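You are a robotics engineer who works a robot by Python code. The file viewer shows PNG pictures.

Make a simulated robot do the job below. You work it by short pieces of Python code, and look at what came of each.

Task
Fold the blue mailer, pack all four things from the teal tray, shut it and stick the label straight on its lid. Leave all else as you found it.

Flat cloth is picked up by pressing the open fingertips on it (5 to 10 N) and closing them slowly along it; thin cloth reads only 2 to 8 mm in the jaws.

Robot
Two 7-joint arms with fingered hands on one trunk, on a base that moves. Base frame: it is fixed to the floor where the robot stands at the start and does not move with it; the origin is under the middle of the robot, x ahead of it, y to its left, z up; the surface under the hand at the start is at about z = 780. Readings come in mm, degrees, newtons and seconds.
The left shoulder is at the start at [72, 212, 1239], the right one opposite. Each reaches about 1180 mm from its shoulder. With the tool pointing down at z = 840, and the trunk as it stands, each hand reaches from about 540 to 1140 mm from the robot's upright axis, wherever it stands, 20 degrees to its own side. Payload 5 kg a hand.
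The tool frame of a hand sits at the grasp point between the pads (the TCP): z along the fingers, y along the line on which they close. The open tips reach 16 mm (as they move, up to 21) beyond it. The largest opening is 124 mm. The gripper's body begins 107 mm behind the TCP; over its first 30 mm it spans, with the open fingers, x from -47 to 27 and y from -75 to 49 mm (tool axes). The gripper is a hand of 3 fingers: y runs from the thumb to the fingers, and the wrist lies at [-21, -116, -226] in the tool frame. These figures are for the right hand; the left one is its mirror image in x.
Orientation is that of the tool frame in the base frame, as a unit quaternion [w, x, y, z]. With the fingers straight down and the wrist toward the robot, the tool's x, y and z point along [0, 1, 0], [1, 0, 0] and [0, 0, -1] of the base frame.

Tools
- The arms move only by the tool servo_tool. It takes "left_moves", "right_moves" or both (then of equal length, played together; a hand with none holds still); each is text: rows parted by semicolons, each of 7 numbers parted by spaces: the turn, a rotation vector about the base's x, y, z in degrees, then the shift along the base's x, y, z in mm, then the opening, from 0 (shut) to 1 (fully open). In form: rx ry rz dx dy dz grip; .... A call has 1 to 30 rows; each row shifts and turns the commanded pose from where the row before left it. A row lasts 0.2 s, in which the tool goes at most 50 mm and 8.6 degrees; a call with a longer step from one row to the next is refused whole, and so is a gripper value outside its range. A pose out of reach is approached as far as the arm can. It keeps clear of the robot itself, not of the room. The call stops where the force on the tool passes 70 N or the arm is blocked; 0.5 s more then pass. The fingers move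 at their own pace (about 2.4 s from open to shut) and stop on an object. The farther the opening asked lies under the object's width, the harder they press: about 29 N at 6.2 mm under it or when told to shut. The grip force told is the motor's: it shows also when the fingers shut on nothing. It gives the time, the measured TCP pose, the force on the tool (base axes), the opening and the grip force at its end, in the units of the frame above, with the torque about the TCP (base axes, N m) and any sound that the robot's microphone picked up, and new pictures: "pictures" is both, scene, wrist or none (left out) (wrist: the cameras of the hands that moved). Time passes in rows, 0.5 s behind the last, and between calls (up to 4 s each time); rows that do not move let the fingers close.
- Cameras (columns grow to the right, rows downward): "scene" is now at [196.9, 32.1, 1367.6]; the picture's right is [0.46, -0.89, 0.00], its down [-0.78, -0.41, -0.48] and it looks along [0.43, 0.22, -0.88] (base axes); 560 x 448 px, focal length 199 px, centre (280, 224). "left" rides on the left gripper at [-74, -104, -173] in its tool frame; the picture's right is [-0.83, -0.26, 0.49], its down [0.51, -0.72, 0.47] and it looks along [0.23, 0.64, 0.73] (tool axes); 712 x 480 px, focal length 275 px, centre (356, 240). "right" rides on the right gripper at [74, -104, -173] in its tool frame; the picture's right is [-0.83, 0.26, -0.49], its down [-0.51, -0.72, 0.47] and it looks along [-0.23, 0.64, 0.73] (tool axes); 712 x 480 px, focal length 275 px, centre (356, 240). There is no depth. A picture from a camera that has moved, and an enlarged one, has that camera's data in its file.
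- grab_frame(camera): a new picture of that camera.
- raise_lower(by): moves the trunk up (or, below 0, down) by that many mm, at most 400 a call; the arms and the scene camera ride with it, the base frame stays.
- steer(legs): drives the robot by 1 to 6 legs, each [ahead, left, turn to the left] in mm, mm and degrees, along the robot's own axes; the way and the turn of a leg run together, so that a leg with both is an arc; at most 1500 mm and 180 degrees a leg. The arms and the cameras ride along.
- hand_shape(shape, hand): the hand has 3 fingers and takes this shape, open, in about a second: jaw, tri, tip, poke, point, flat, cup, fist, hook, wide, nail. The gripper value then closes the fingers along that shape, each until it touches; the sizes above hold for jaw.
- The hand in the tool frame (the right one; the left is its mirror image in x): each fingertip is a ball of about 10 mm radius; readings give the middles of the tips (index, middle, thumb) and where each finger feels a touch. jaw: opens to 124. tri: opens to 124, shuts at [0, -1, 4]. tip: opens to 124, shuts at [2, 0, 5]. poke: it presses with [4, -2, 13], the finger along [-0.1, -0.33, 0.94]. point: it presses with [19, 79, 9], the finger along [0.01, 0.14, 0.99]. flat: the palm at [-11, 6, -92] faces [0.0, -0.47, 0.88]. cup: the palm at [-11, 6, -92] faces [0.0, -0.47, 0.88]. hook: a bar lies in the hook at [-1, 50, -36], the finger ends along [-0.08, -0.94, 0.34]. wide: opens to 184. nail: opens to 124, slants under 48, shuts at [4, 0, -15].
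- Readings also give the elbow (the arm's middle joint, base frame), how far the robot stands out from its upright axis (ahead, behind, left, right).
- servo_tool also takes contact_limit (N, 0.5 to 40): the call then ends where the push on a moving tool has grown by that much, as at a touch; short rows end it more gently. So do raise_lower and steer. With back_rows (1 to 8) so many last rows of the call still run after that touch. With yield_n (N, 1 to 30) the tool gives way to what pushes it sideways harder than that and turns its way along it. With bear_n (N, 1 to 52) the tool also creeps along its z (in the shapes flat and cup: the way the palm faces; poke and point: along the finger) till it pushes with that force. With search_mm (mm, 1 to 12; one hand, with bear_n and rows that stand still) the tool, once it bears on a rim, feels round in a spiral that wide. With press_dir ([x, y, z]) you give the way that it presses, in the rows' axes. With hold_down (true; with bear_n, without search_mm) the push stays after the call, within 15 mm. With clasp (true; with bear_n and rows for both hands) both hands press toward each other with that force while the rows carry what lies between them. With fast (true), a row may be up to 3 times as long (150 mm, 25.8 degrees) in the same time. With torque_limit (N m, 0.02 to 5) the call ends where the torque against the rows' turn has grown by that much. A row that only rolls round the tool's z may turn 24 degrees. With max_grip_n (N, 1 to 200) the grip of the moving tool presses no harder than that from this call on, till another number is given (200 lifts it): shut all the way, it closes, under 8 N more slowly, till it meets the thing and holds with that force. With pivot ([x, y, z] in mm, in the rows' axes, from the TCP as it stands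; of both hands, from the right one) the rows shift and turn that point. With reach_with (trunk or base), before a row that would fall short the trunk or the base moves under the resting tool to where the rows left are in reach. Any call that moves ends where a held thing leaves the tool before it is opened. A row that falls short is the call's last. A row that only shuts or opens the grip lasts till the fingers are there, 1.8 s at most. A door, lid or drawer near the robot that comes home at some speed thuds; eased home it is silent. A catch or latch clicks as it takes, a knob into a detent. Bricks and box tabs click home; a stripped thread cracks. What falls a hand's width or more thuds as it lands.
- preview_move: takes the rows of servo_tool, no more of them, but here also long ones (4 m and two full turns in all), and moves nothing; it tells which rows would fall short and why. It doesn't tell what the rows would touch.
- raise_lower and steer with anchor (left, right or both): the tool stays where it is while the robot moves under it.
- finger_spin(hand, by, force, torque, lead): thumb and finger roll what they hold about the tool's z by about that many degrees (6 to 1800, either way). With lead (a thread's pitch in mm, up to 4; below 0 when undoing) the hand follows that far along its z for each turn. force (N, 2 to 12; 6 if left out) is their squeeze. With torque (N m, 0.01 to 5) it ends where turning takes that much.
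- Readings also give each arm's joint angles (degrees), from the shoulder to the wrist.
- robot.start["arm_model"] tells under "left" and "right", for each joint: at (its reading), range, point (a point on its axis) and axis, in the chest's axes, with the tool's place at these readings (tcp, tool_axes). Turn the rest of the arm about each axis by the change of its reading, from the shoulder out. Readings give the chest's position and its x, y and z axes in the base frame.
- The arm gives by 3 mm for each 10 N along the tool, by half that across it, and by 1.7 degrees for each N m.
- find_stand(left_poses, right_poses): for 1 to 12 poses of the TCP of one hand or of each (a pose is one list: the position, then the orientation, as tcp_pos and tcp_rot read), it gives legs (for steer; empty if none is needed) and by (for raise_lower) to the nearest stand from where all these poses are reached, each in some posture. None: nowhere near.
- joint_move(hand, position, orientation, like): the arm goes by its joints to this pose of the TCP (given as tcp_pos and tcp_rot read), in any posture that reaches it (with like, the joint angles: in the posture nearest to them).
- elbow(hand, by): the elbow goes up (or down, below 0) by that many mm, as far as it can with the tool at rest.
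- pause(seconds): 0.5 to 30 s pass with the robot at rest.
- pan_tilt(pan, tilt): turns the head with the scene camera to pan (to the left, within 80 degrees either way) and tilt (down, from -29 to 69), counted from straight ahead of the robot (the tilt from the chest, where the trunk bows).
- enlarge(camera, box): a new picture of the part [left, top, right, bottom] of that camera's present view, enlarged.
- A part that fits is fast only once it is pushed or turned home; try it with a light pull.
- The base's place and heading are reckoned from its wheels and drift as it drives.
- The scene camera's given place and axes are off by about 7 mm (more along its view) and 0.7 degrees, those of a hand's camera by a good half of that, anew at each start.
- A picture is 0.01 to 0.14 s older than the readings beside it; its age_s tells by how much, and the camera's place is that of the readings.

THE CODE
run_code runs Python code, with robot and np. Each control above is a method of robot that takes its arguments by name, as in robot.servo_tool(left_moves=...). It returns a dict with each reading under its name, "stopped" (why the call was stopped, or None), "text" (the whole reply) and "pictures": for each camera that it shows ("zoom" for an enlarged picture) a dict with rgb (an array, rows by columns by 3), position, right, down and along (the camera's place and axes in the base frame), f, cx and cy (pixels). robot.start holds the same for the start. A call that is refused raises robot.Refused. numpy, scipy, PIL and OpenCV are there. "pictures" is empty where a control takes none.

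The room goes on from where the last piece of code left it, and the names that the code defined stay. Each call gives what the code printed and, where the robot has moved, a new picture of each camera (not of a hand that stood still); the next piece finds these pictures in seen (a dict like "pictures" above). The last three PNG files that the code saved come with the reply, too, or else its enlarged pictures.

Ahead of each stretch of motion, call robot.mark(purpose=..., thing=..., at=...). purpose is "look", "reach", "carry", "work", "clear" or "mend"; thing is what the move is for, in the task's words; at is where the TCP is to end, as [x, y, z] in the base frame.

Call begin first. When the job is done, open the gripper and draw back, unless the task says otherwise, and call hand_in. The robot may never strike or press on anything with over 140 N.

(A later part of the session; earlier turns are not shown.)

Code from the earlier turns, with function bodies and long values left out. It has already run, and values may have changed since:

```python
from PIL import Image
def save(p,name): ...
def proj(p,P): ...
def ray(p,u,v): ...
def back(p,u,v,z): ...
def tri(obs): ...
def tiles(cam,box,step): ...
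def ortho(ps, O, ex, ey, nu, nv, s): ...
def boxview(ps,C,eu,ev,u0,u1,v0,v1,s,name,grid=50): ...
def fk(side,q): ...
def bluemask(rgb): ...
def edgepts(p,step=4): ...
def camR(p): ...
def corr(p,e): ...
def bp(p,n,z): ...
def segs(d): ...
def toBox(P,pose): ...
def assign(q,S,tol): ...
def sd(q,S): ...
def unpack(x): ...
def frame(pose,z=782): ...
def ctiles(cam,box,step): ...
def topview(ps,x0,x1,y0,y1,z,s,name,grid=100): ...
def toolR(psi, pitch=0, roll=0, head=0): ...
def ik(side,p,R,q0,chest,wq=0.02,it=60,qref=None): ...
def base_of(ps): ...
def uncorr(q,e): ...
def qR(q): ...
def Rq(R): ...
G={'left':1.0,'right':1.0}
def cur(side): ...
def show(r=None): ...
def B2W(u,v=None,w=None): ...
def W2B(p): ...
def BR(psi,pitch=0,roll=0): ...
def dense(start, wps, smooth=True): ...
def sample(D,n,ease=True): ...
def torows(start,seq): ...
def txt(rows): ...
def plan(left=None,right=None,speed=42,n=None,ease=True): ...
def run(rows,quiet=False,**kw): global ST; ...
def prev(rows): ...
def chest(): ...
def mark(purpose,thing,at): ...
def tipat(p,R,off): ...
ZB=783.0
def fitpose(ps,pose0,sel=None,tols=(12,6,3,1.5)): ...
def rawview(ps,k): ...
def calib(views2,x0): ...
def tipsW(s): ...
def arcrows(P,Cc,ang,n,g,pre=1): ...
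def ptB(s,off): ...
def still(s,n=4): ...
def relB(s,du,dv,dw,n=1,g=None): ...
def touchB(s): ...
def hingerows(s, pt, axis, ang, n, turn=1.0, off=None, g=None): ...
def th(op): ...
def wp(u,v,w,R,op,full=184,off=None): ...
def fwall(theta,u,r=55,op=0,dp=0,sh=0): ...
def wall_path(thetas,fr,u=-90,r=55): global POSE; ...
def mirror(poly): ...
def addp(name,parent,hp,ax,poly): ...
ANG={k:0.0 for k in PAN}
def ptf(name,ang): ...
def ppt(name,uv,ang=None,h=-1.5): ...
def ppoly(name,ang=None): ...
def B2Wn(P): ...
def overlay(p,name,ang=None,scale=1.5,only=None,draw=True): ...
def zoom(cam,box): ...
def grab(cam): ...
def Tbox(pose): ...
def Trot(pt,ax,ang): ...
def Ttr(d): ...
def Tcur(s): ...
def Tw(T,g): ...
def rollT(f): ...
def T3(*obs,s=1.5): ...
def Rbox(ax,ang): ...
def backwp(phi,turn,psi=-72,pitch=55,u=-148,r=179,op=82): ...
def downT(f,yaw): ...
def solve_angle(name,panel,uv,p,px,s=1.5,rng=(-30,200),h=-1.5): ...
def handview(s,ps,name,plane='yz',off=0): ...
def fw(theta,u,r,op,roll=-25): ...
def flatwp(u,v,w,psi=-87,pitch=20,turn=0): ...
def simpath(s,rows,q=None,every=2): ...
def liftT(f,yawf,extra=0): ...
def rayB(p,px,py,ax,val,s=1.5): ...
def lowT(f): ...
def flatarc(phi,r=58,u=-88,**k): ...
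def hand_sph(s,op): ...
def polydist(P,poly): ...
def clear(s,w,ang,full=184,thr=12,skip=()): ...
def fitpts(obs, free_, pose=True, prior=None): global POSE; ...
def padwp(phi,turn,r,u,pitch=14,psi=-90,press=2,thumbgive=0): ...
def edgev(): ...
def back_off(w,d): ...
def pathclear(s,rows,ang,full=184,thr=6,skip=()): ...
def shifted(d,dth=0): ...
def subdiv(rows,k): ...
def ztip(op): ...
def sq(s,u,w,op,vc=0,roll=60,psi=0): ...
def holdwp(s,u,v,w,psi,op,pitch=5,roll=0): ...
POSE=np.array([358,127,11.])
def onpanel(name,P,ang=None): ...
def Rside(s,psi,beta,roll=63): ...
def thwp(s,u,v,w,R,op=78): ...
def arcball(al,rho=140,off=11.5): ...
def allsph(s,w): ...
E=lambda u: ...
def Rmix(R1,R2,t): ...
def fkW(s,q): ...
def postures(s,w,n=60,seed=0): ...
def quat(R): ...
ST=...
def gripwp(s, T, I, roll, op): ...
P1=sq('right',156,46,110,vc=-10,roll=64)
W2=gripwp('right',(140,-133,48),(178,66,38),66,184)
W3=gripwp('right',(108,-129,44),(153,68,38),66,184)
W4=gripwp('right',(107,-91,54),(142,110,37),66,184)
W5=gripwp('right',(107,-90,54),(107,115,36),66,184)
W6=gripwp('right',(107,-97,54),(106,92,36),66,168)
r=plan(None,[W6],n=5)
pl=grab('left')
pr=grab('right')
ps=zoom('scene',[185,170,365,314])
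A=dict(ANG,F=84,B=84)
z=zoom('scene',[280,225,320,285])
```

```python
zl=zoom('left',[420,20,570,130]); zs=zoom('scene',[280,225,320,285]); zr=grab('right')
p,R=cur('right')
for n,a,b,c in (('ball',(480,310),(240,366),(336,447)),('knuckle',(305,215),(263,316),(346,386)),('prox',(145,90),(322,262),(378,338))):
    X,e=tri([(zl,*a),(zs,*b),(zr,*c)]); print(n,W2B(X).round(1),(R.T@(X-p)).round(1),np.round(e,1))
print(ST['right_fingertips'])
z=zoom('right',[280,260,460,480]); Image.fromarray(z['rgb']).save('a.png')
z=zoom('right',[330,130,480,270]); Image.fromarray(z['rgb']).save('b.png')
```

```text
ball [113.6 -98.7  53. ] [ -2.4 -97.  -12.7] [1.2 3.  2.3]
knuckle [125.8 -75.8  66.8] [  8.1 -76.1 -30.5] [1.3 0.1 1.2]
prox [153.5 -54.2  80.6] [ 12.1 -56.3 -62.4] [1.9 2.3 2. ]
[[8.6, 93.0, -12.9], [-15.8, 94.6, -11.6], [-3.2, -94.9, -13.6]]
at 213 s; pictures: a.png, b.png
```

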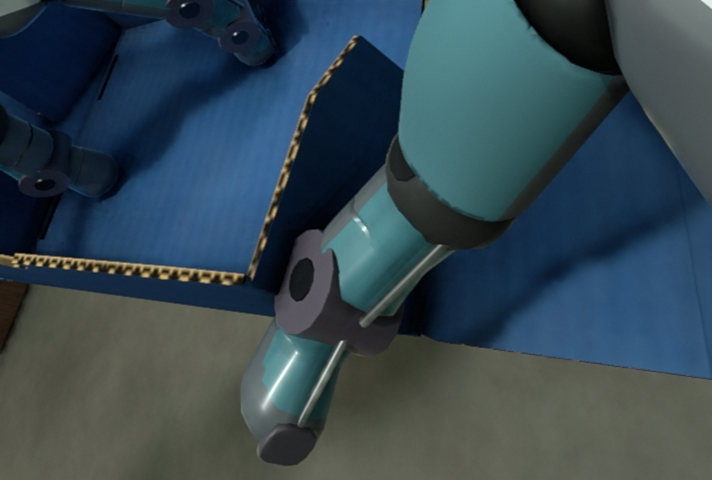

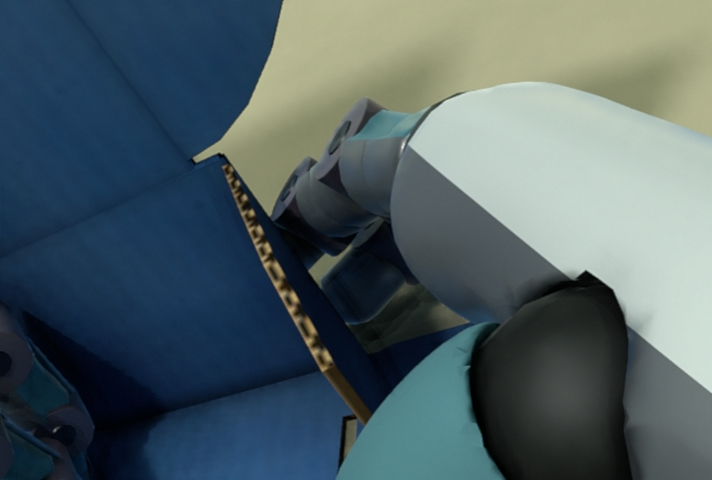

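```python
def wallpt(al,ph,r,off):
    # returns (|u|,w) of a ball on the inner wall's outer face
    d=lambda g: np.array([np.cos(np.radians(g)),np.sin(np.radians(g))]); n=lambda g: np.array([np.sin(np.radians(g)),-np.cos(np.radians(g))])
    return np.array([120.3,-1.5])+78.2*d(al)+6.5*d(al+ph/2)+r*d(al+ph)+off*n(al+ph)
def ftwp(s,F,T=None,pitch=45,op=66,v=0,psi=90):
    m=1 if s=='right' else -1; F=np.array(F,float)
    if T is not None:
        d=F-np.array(T,float); pitch=np.degrees(np.arctan2(d[1],-d[0])); op=np.linalg.norm(d)-21
    R=BR(m*psi,pitch); return (tipat(B2W(m*F[0],v,F[1]),R,[-3.5*m,op/2+10,5]),R,max(op,0)/184)
def ANGw(s,al,ph,**k):
    x='L' if s=='left' else 'R'; return dict(ANG,**{'o'+x:al,'s'+x:ph/2,'i'+x:ph/2},**k)
ph1=[(47,14,40,22),(60,20,44,15),(75,26,47,13),(90,33,48,12.5),(90,55,48,12.5),(90,75,48,12.5)]
PH1=[ftwp('left',wallpt(a,b,r,o),pitch=44,op=66) for a,b,r,o in ph1]
for (a,b,r_,o),w_ in zip(ph1,PH1): print(a,b,wallpt(a,b,r_,o).round(),allsph('left',w_)['Ttip'],clear('left',w_,ANGw('left',a,b,eFL=90,eBL=90),thr=8))
ph2=[(90,12,45),(105,11.5,43),(120,11,41),(135,11,38),(150,11,35),(165,11,33),(178,10.5,31)]
PH2=[ftwp('left',wallpt(90,b,47,o),(132.3,tw)) for b,o,tw in ph2]
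for (b,o,tw),w_ in zip(ph2,PH2): print(b,wallpt(90,b,47,o).round(),round(w_[2]*184),clear('left',w_,ANGw('left',90,b,eFL=90,eBL=90),thr=5))
p,R=cur('left')
g1=(p+[0,0,50]-6*frame(POSE,ZB)[2],R,80/184); g2=holdwp('left',-55,0,150,62,70,pitch=4); g3=holdwp('left',-170,0,185,78,66,pitch=18); g4=ftwp('left',(250,150),pitch=36); g5=ftwp('left',(232,88),pitch=44)
A=ANGw('left',47,14,eFL=75,eBL=72)
r=plan([g1,g2,g3,g4,g5],None,speed=42); pathclear('left',r['left'],A,thr=8,skip=('base',)); prev(r)
rall=plan([g1,g2,g3,g4,g5]+PH1+PH2,None,speed=49,ease=False); print(len(rall['left'])); simpath('left',rall['left'],every=3)
```

```text
47 14 [216.  85.] [-279.0, -3.0, 26.0] [(-2, 'Mdip', 'iL'), (0, 'Idip', 'iL'), (6, 'Mpip', 'iL'), (8, 'Ipip', 'iL')]
60 20 [184. 113.] [-247.0, -3.0, 54.0] [(-3, 'Mdip', 'iL'), (-2, 'Idip', 'iL'), (4, 'Itip', 'iL'), (4, 'Mtip', 'iL')]
75 26 [145. 129.] [-207.0, -3.0, 70.0] [(2, 'Itip', 'iL'), (2, 'Mdip', 'iL'), (2, 'Mtip', 'iL'), (3, 'Idip', 'iL')]
90 33 [103. 130.] [-166.0, -3.0, 71.0] [(2, 'Itip', 'iL'), (2, 'Mtip', 'iL')]
90 55 [ 85. 120.] [-148.0, -3.0, 61.0] [(2, 'Itip', 'iL'), (2, 'Mtip', 'iL')]
90 75 [ 73. 106.] [-136.0, -3.0, 47.0] [(2, 'Itip', 'iL'), (2, 'Mtip', 'iL'), (5, 'Ttip', 'oL'), (8, 'Ttip', 'eFL')]
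90 [69. 93.] 59 [(1, 'Ttip', 'oL'), (2, 'Itip', 'iL'), (2, 'Mtip', 'iL'), (4, 'Ttip', 'eFL')]
105 [67. 80.] 54 [(1, 'Itip', 'iL'), (1, 'Mtip', 'iL'), (1, 'Ttip', 'oL'), (4, 'Ttip', 'eFL')]
120 [68. 66.] 48 [(0, 'Itip', 'iL'), (0, 'Mtip', 'iL'), (1, 'Ttip', 'oL'), (4, 'Ttip', 'eFL')]
135 [73. 54.] 40 [(0, 'Itip', 'iL'), (0, 'Mtip', 'iL'), (1, 'Ttip', 'oL'), (4, 'Ttip', 'eFL')]
150 [81. 43.] 31 [(1, 'Itip', 'iL'), (1, 'Mtip', 'iL'), (1, 'Ttip', 'oL'), (4, 'Ttip', 'eFL')]
165 [91. 35.] 20 [(0, 'Itip', 'iL'), (0, 'Mtip', 'iL'), (1, 'Ttip', 'oL'), (4, 'Ttip', 'eFL')]
178 [102.  30.] 10 [(0, 'Itip', 'iL'), (0, 'Mtip', 'iL'), (0, 'Ttip', 'oL'), (4, 'Ttip', 'eFL')]
  row 11 [(7, 'Mdip', 'iL')]
13 rows: every row is in reach
left fingertips at the last pose, as now bent (base frame): [[307.0, 356.0, 870.0], [330.0, 360.0, 871.0], [299.0, 436.0, 795.0]]
20
0 [42, 43, -50, 114, 48, -60, 0] 0.0 elb [-49, 543, 1037] wr [285, 254, 1069]
3 [45, 55, -44, 118, 77, -55, -22] 0.1 elb [-80, 613, 1114] wr [282, 361, 1155]
6 [33, 62, -31, 102, 122, -60, -75] 0.0 elb [-150, 640, 1138] wr [282, 548, 1104]
9 [29, 51, -25, 77, 135, -81, -101] 0.0 elb [-137, 587, 1057] wr [289, 640, 945]
12 [29, 48, -28, 89, 132, -70, -93] 0.0 elb [-127, 570, 1039] wr [308, 528, 968]
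15 [37, 50, -42, 95, 120, -58, -84] 0.0 elb [-94, 582, 1063] wr [322, 449, 988]
18 [51, 52, -59, 101, 95, -56, -60] 0.0 elb [-47, 599, 1111] wr [333, 384, 1037]
19 [54, 52, -62, 102, 87, -59, -53] 0.0 elb [-32, 598, 1118] wr [337, 363, 1047]
at 213 s; pictures: scene
```

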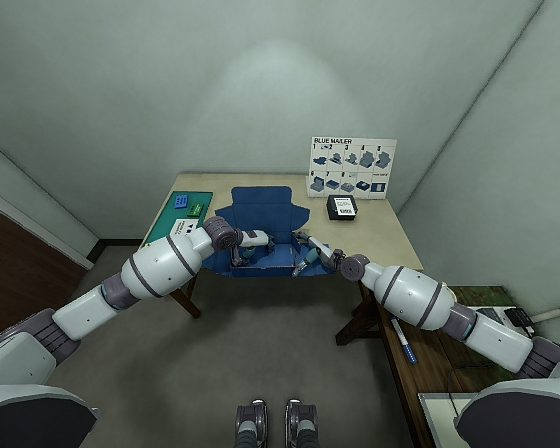

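```python
G['left']=90/184
r0=np.vstack([relB('left',0,0,5,2),relB('left',0,-1,6,1)])
p,R=cur('left'); p0=p+r0[:,3:6].sum(0)
g4=ftwp('left',(246,150),pitch=33); g5=ftwp('left',(238,112),pitch=38)
D=dense((p0,R,G['left']),[g1,g2,g3,g4,g5]); n=13
r1=torows((p0,R),sample(D,n)); print(np.linalg.norm(r1[:,:3],axis=1).max(),np.linalg.norm(r1[:,3:6],axis=1).max())
r=np.vstack([r0,r1]); r[4:,6]=66/184
mark('reach','left side wall of the blue mailer',g5[0])
run({'left':r}); touchB('right')
pl=grab('left'); pr=grab('right'); ps=zoom('scene',[185,170,365,314])
A=ANGw('left',47,14,eFL=75,eBL=72)
overlay(ps,'a.png',A); overlay(pr,'c.png',A); overlay(pl,'b.png',A)
```

```text
6.163619975959124 37.21851317091289
t 214.1 stopped: stopped in row 5 (left hand): the held thing left the tool; the commanded pose is now the measured one
  left [359.9 159.7 813.6] box [-22.4   5.4  30.6] F [-0.5, -0.4, 0.1] T [0.04, 0.0, 0.01] open 64.1 0.1 q [40, 42, -51, 111, 47, -57, -1] elb [-54, 537, 1026]
  right [374.6  36.9 819.5] box [101.1  -1.3  36.5] F [-0.6, -0.5, -0.2] T [-0.06, 0.04, 0.03] open 170.1 8.2 q [31, 48, -54, 104, 77, -13, 46] elb [37, -520, 1034]
   | left_fingertips: [[-8.3, 41.5, 4.9], [14.1, 42.6, 5.3], [0.0, -44.1, 2.4]]
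   | right_fingertips: [[8.7, 90.9, -10.9], [-15.6, 92.9, -11.4], [-1.2, -91.5, -10.7]]
   | right_touch: [-, -, [4.9, -88.1, -3.6]]
   | left joints allow a turn about the tool's z of: [190.0, -150.0]
   | stopped in row 5 (left hand): the held thing left the tool; the commanded pose is now the measured one
right touch [None, None, [4.9, -88.1, -3.6]]
   -> [101.1 -87.7  54.5]
at 214 s; pictures: scene, left, a.png, c.png, b.png
```

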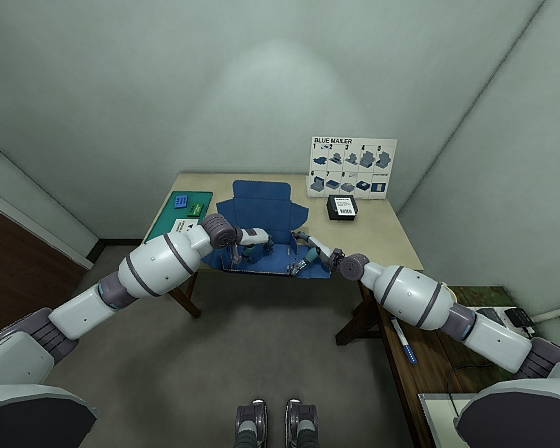

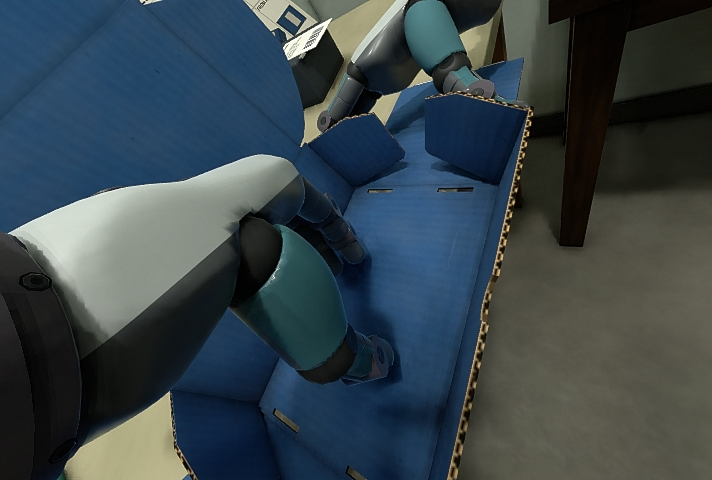

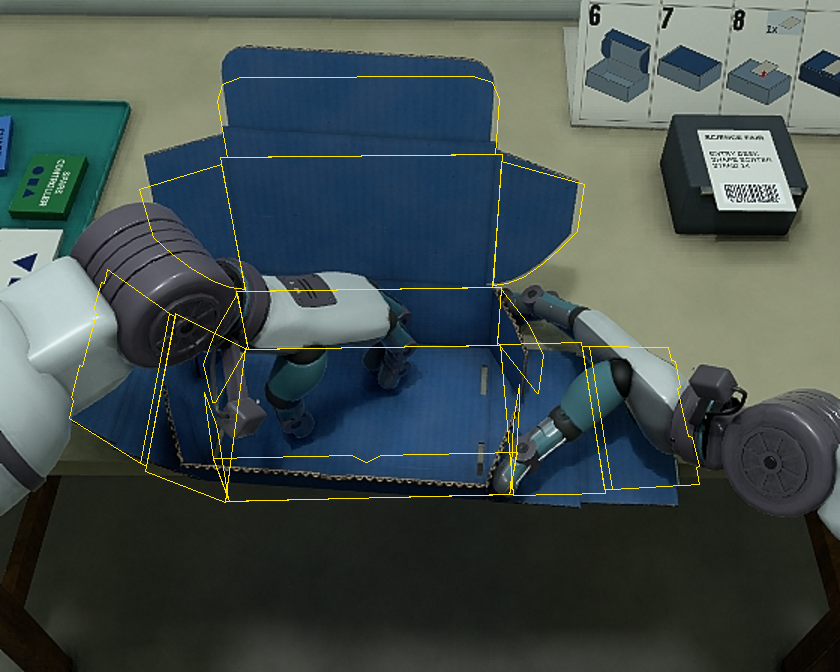

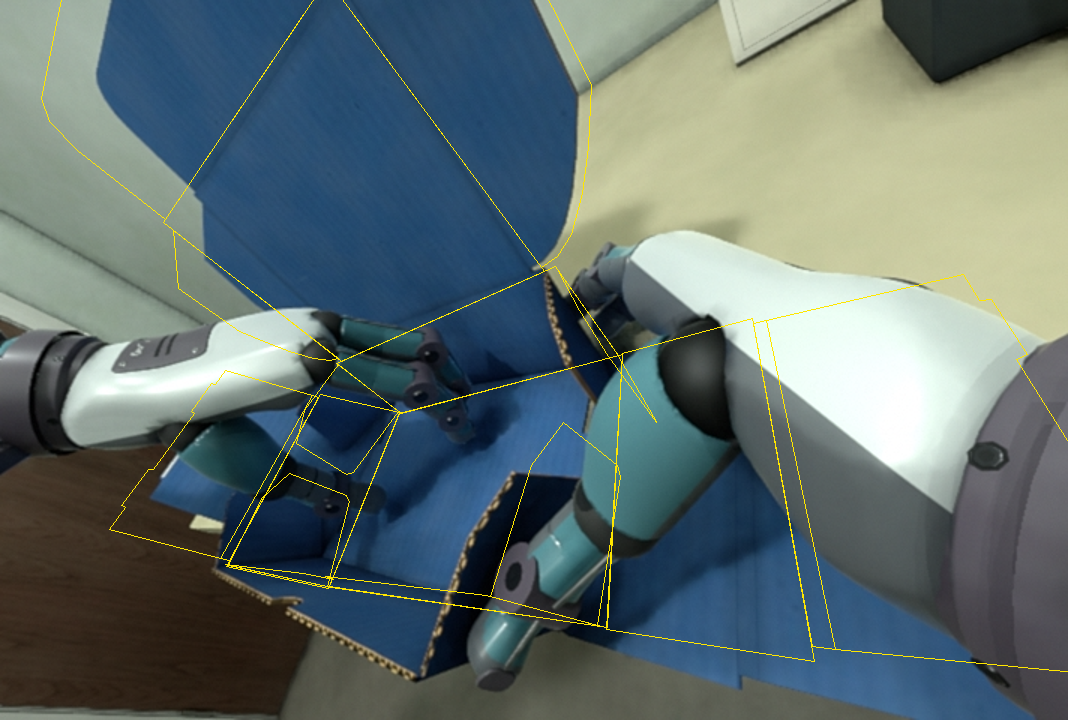

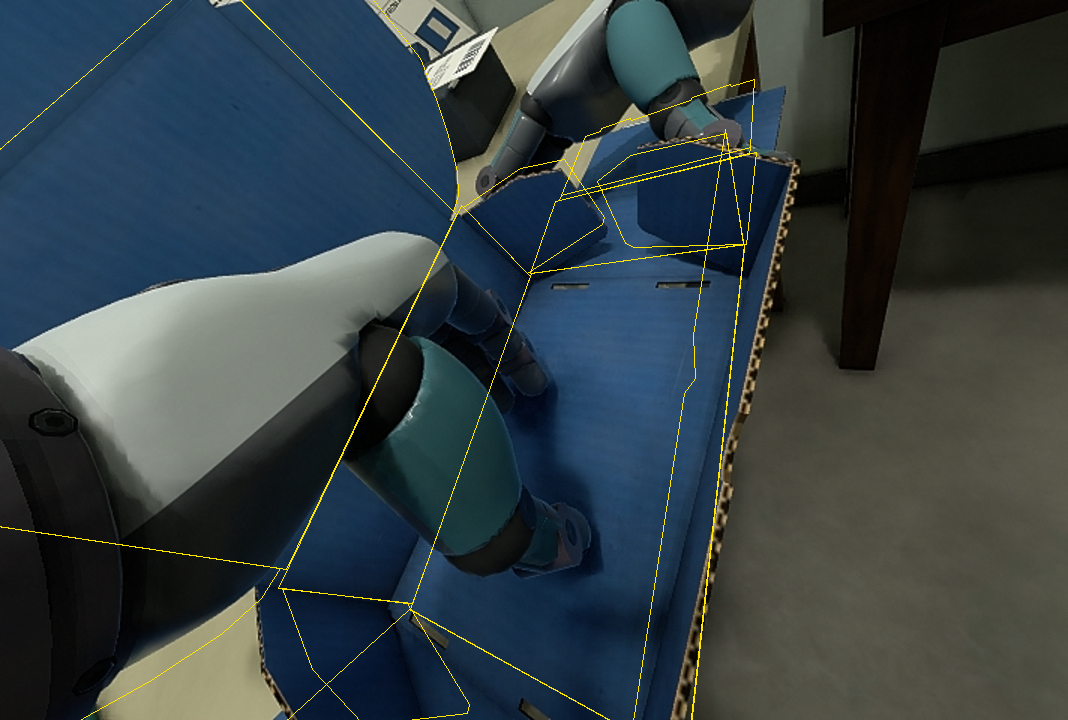

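```python
pl=grab('left'); pr=grab('right'); ps=zoom('scene',[185,170,365,314])
overlay(ps,'a.png',A,draw=False); overlay(pr,'c.png',A,draw=False); overlay(pl,'b.png',A,draw=False)
```

```text
at 214 s; pictures: a.png, c.png, b.png
```

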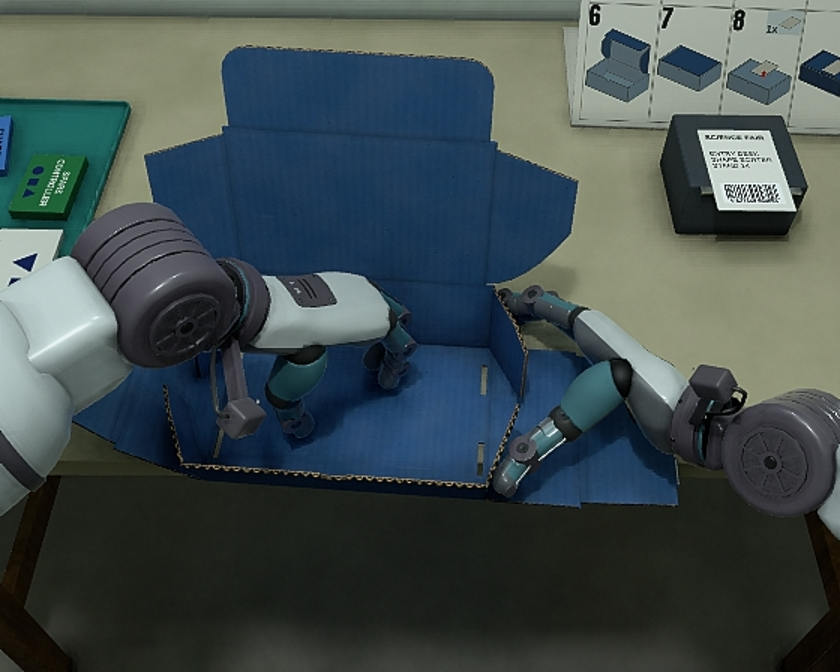

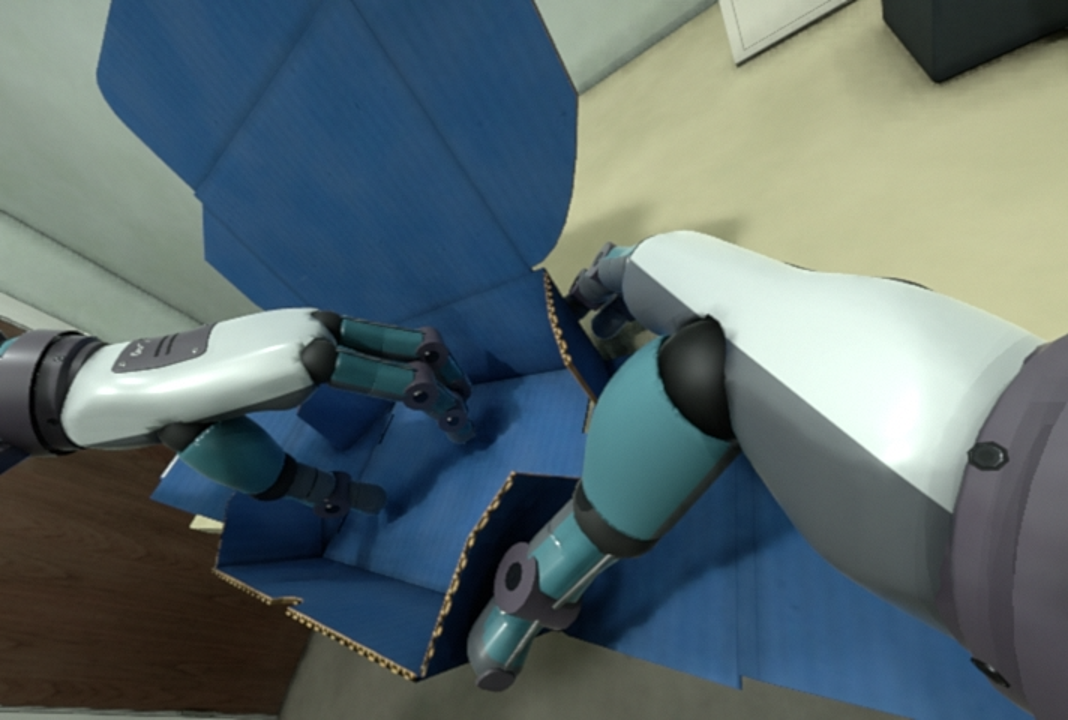

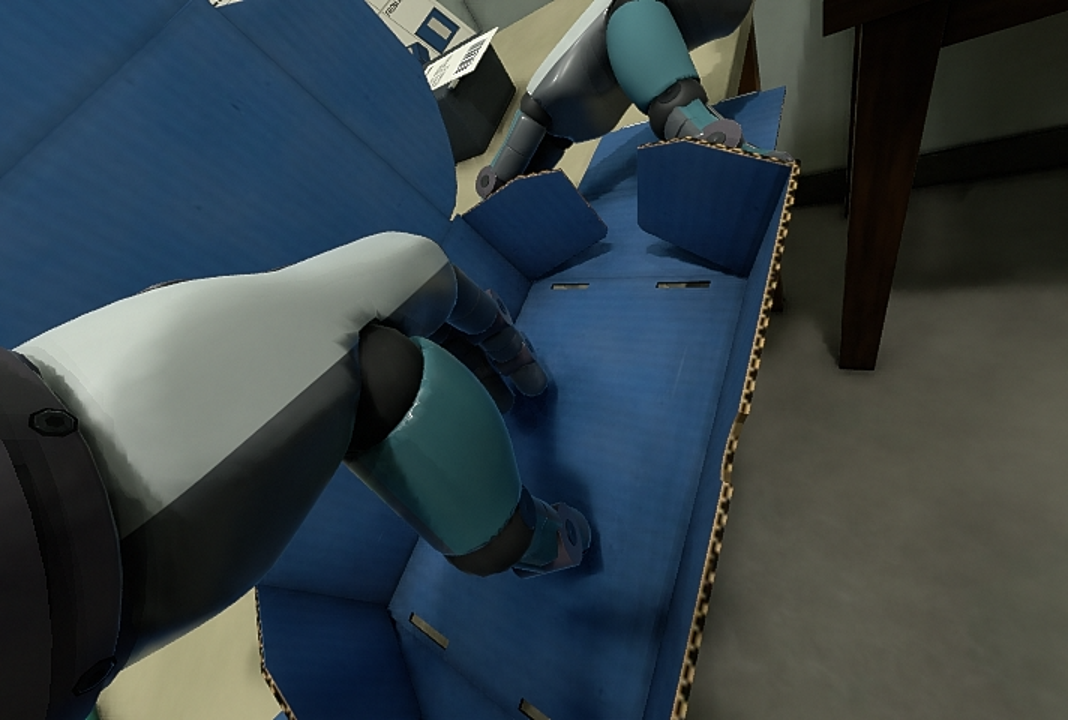

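```python
POSE=np.array([368,148,2.]); ANG.update(F=72,B=78,eFR=65,eBR=65,eFL=70,eBL=70,oL=45)
fitpts([(ps,484,380,'base',(113.7,40)),(ps,481,459,'base',(113.7,-40)),(ps,678,506,'iR',(280.5,-70.4)),(ps,580,507,'oR',(198.5,-77.3)),(pl,570,287,'base',(113.7,40)),(pl,683,285,'base',(113.7,-40)),(pl,429,631,'base',(-113.7,40)),(pl,785,87,'iR',(280.5,-70.4)),(pr,741,688,'oR',(198.5,-77.3)),
(pr,418,678,'F',(117.3,-153.8)),(pr,216,570,'F',(-117.3,-153.8)),(pl,797,164,'F',(117.3,-153.8)),(ps,181,465,'F',(-117.3,-153.8)),(ps,488,486,'F',(117.3,-153.8)),(ps,223,126,'lid',(-109.5,303)),(ps,497,142,'lid',(109.5,303)),(pr,514,474,'eFR',(189,-136)),(pl,639,147,'eFR',(189,-136)),(pl,560,170,'eBR',(189,136)),(pl,455,219,'B',(117.3,154)),(pr,540,268,'B',(117.3,154)),(ps,165,386,'eFL',(-189,-136)),(pr,152,497,'iL',(-280.5,-70.4)),(ps,74,420,'iL',(-280.5,-70.4)),(ps,114,446,'oL',(-198.5,-77.3))],['F','B','eFR','eBR','eFL','oL','iL'])
edgev(); touchB('right')
for s in ('left','right'): print([W2B(t).round(1) for t in tipsW(s)])
overlay(ps,'a.png',ANG)
```

```text
pose [363.4 152.9   4.2] {'F': 71.1, 'B': 78.2, 'eFR': 71.5, 'eBR': 65.9, 'eFL': 65.4, 'oL': 29.3, 'iL': 50.1} res [ 1.4  0.9  0.8  0.5  0.5  1.7  1.   2.   0.9  1.3  0.2  1.3  0.9  1.6
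  0.7  0.6  1.4  0.9  2.1  2.9  4.6  0.1  0.2 21.3  6.8]
edge v [-60. -46. -32.]
right touch [None, None, [4.9, -88.1, -3.6]]
   -> [125.  -83.4  54.5]
[array([29.3, 18.7, 26.1]), array([15.2, 36.1, 25.9]), array([-39.8, -32.4,  27.7])]
[array([115.3,  94.6,  36.2]), array([125.7,  94.4,  14.2]), array([134.2, -86.4,  52.3])]
at 214 s; pictures: a.png
```

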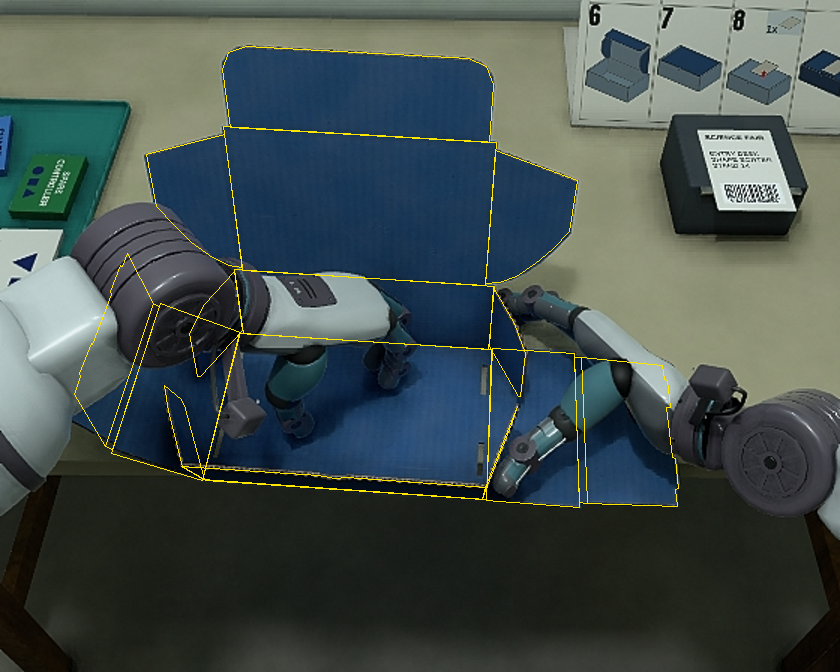

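```python
G['left']=66/184
ANG.update(oL=42,sL=7,iL=7)
p,R=cur('left')
g1=(p+[0,0,45],R,66/184); g2=holdwp('left',-50,-5,150,62,66,pitch=4); g3=holdwp('left',-170,-8,182,78,66,pitch=18); g4=ftwp('left',(256,150),pitch=30,v=-8); g5=ftwp('left',(252,108),pitch=36,v=-8)
Wa=gripwp('right',(139,-106,55),(116,97,37),66,184); Wb=gripwp('right',(126,-110,56),(113,95,38),66,184)
r=plan([g1,g2,g3,g4,g5],[Wa,Wb],speed=42); r['right'][:,6]=np.minimum(1,(170+np.arange(1,len(r['right'])+1)*3)/184)
pathclear('left',r['left'],ANG,thr=8,skip=('base',)); prev({'left':r['left']})
mark('reach','left side wall of the blue mailer',g5[0])
run(r); touchB('right')
pl=grab('left'); pr=grab('right'); ps=zoom('scene',[175,170,355,314])
overlay(ps,'a.png',ANG); overlay(pr,'c.png',ANG); overlay(pl,'b.png',ANG)
```

```text
12 rows: every row is in reach
left fingertips at the last pose, as now bent (base frame): [[324.0, 404.0, 888.0], [347.0, 405.0, 888.0], [327.0, 475.0, 839.0]]
t 217.1 stopped: None
  left [328.9 440.5 869.9] box [-289.4  -13.1   86.9] F [0.9, 1.1, 1.8] T [-0.14, 0.03, 0.04] open 64.6 0.1 q [37, 51, -29, 71, 129, -89, -100] elb [-92, 592, 1078]
  right [362.   46.5 819. ] box [106.   -9.2  36. ] F [0.4, -2.0, 0.4] T [0.01, 0.0, 0.1] open 183.9 0.0 q [24, 45, -46, 106, 62, -16, 55] elb [1, -506, 1006]
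   | left_fingertips: [[-8.3, 41.5, 4.9], [15.8, 43.4, 4.9], [0.0, -44.1, 2.4]]
   | left_touch: [[-12.2, 45.0, 16.0], -, -]
   | right_fingertips: [[9.6, 101.4, -19.6], [-15.8, 101.0, -17.9], [-0.7, -104.1, -20.3]]
   | right_touch: [-, -, [4.4, -101.1, -12.1]]
   | left joints allow a turn about the tool's z of: [90.0, -80.0]
   | right joints allow a turn about the tool's z of: [150.0, 0.0]
right touch [None, None, [4.4, -101.1, -12.1]]
   -> [ 119.6 -107.9   57.5]
at 217 s; pictures: scene, right, left, a.png, c.png, b.png
```

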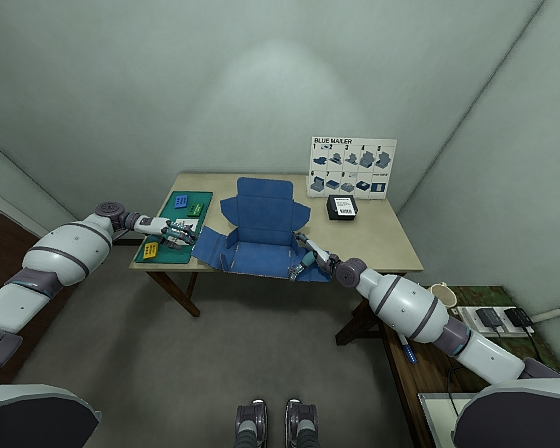

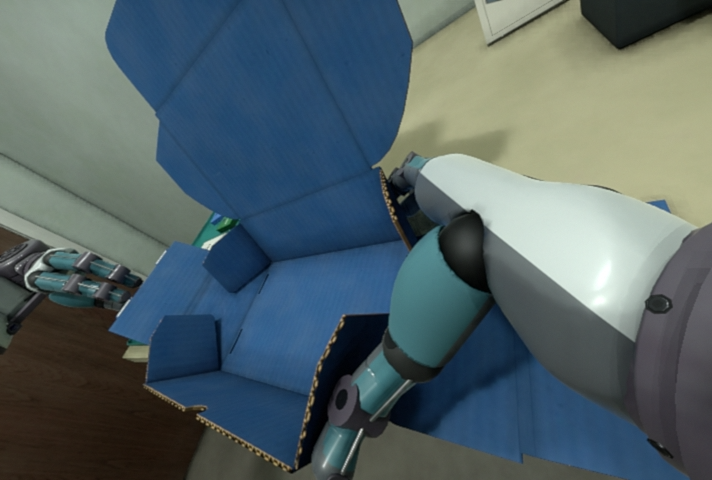

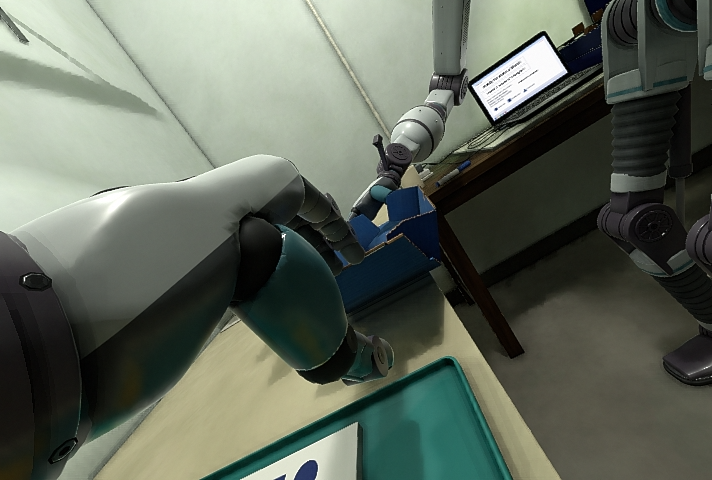

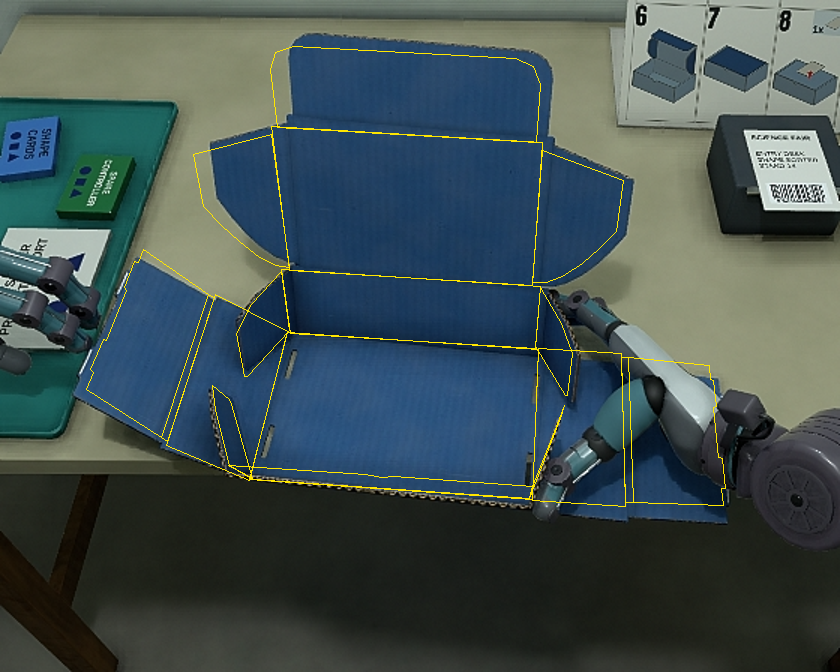

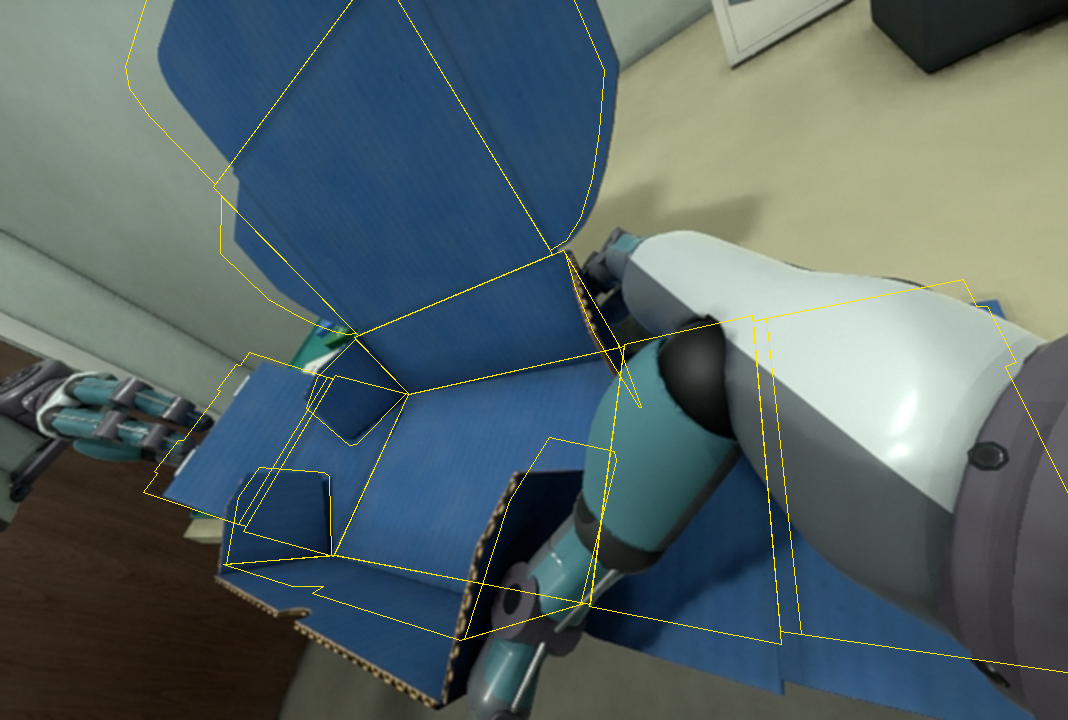

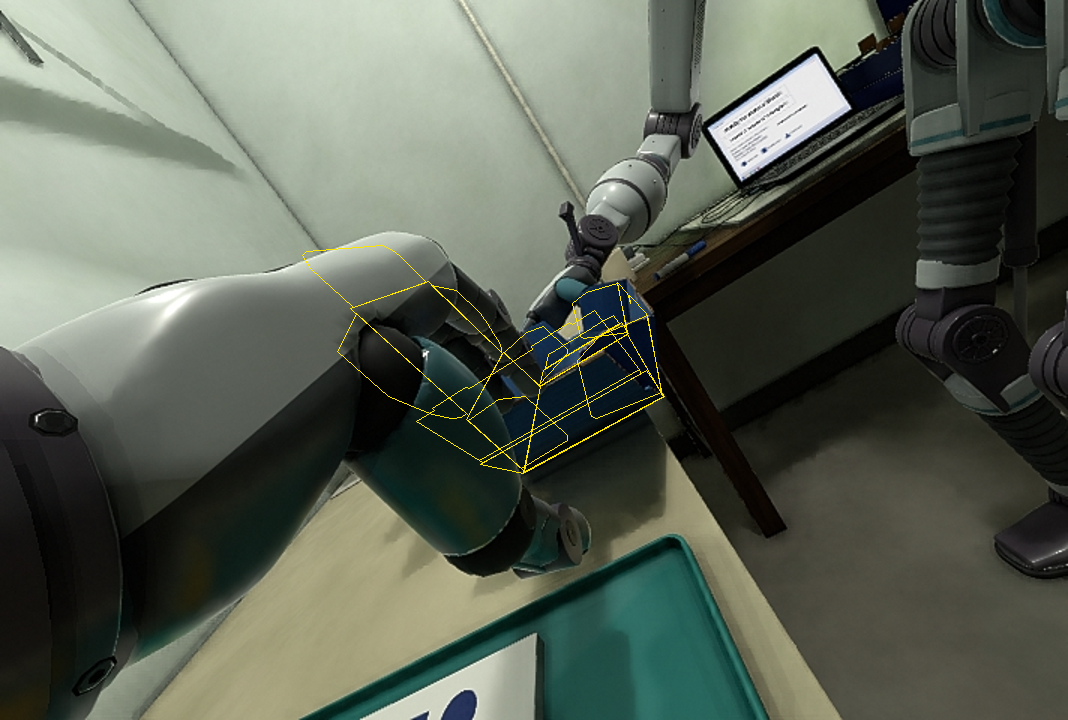

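```python
ANG.update(F=64,B=74,oL=38,sL=7,iL=7)
fitpts([(ps,291,364,'base',(-113.7,40)),(ps,269,440,'base',(-113.7,-40)),(ps,728,523,'iR',(280.5,-70.4)),(ps,627,521,'oR',(198.5,-77.3)),(ps,716,379,'iR',(280.5,70.4)),(pr,783,693,'oR',(198.5,-77.3)),(pr,996,301,'iR',(280.5,70.4)),
(pr,441,706,'F',(117.3,-153.8)),(pr,217,579,'F',(-117.3,-153.8)),(ps,230,475,'F',(-117.3,-153.8)),(ps,532,505,'F',(117.3,-153.8)),(ps,287,116,'lid',(-109.5,303)),(ps,553,138,'lid',(109.5,303)),(pr,515,474,'eFR',(189,-136)),(pr,566,252,'B',(117.3,154)),
(ps,75,396,'iL',(-280.5,-70.4)),(ps,138,257,'iL',(-280.5,70.4)),(ps,161,446,'oL',(-198.5,-77.3)),(pr,166,497,'iL',(-280.5,-70.4)),(pr,262,360,'iL',(-280.5,70.4)),(pl,606,350,'iL',(-280.5,-70.4))],['F','B','eFR','oL','iL'])
edgev(); touchB('right'); touchB('left'); print(ppt('iL',(-283,0)))
for s in ('left','right'): print([W2B(t).round(1) for t in tipsW(s)])
overlay(ps,'a.png',ANG)
z=zoom('scene',[275,235,315,290]); Image.fromarray(z['rgb']).save('b.png')
```

```text
pose [358.5 149.5   2.1] {'F': 65.3, 'B': 72.9, 'eFR': 79.3, 'oL': 34.4, 'iL': 4.7} res [2.1 2.4 2.1 0.5 0.8 2.3 1.2 2.6 2.9 3.5 2.9 0.4 0.5 0.9 4.8 0.8 0.5 1.6
 2.3 2.7 3.3]
edge v [-63. -41. -20.]
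right touch [None, None, [4.4, -101.1, -12.1]]
   -> [120.3 -98.4  57.5]
left touch [[-12.2, 45.0, 16.0], None, None]
   -> [-245.8  -29.5  100.7]
[-243.85603374    0.          103.10574717]
[array([-255.3,  -25.9,  107.6]), array([-254.7,   -1.8,  108.8]), array([-326. ,  -20.2,   58.8])]
[array([108.4, 103.2,  40.2]), array([117.6, 100.6,  16.5]), array([ 130.1, -100.8,   56.6])]
at 217 s; pictures: a.png, b.png
```

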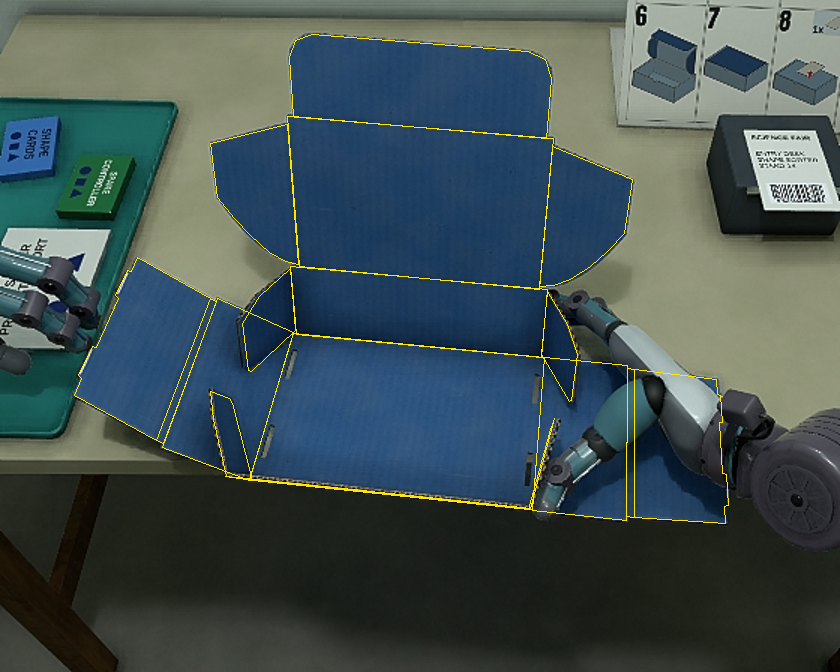

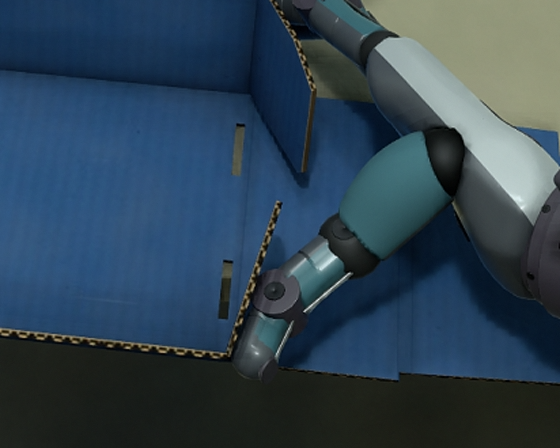

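```python
ANG.update(oL=38,sL=6,iL=6)
wps=[ftwp('left',F,pitch=pt,op=66,v=-12) for F,pt in (((265,100),33),((258,80),27),((234,85),28),((202,106),33),((167,122),39),((134,129),45),((108,127),50))]
for w_,(a,b) in zip(wps,((38,12),(38,12),(38,12),(52,17),(67,22),(79,27),(90,32))): print(clear('left',w_,ANGw('left',a,b),thr=6),allsph('left',w_)['Tip'],allsph('left',w_)['wrist'])
r=plan(wps,None,speed=16); prev(r)
mark('work','left side wall of the blue mailer',wps[-1][0])
run(r); touchB('right'); touchB('left')
pl=grab('left'); pr=grab('right'); ps=zoom('scene',[185,170,365,314])
A=ANGw('left',90,30,eFL=90,eBL=90)
overlay(ps,'a.png',A); overlay(pr,'c.png',A); overlay(pl,'b.png',A)
```

```text
[] [-357.0, -16.0, 63.0] [-524.0, 5.0, 207.0]
[(6, 'Mdip', 'iL')] [-353.0, -15.0, 53.0] [-505.0, 5.0, 214.0]
[(-11, 'Idip', 'iL'), (-9, 'Mdip', 'iL'), (4, 'Itip', 'iL'), (4, 'Mtip', 'iL')] [-329.0, -15.0, 56.0] [-483.0, 5.0, 214.0]
[(-11, 'Mdip', 'iL'), (-9, 'Idip', 'iL'), (3, 'Itip', 'iL'), (3, 'Mtip', 'iL')] [-294.0, -16.0, 69.0] [-461.0, 5.0, 213.0]
[(-3, 'Mdip', 'iL'), (-2, 'Idip', 'iL'), (4, 'Itip', 'iL'), (4, 'Mtip', 'iL')] [-254.0, -16.0, 76.0] [-436.0, 5.0, 201.0]
[(2, 'Itip', 'iL'), (2, 'Mtip', 'iL'), (3, 'Mdip', 'iL'), (4, 'Idip', 'iL')] [-216.0, -15.0, 74.0] [-410.0, 5.0, 180.0]
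[(4, 'Itip', 'iL'), (4, 'Mtip', 'iL')] [-185.0, -16.0, 65.0] [-387.0, 5.0, 154.0]
15 rows: every row is in reach
left fingertips at the last pose, as now bent (base frame): [[332.0, 258.0, 906.0], [356.0, 258.0, 907.0], [337.0, 316.0, 842.0]]
t 220.6 stopped: None
  left [338.8 290.5 877.2] box [-141.7  -14.6   94.2] F [0.5, 0.5, -1.0] T [0.05, 0.01, 0.03] open 66.6 0.0 q [34, 42, -30, 78, 134, -83, -97] elb [-83, 542, 1023]
  right [362.1  47.8 818.2] box [101.7  -0.2  35.2] F [-0.2, -0.7, 0.7] T [0.01, 0.02, 0.0] open 183.2 0.0 q [24, 45, -46, 106, 62, -16, 55] elb [0, -508, 1003]
   | left_fingertips: [[-9.4, 43.4, 5.7], [15.8, 43.4, 4.9], [-0.1, -44.7, 2.8]]
   | left_touch: [-, -, [0.1, -35.9, 7.3]]
   | right_fingertips: [[8.1, 101.4, -18.6], [-15.8, 101.0, -17.9], [-0.2, -103.5, -19.6]]
   | right_touch: [[14.2, 89.4, -33.2], -, [5.6, -100.0, -12.5]]
   | left joints allow a turn about the tool's z of: [90.0, -80.0]
right touch [[14.2, 89.4, -33.2], None, [5.6, -100.0, -12.5]]
   -> [118.8  93.5  50.5]
   -> [118.5 -97.1  57.8]
left touch [None, None, [0.1, -35.9, 7.3]]
   -> [-159.6  -14.4   62.3]
at 221 s; pictures: scene, left, a.png, c.png, b.png
```

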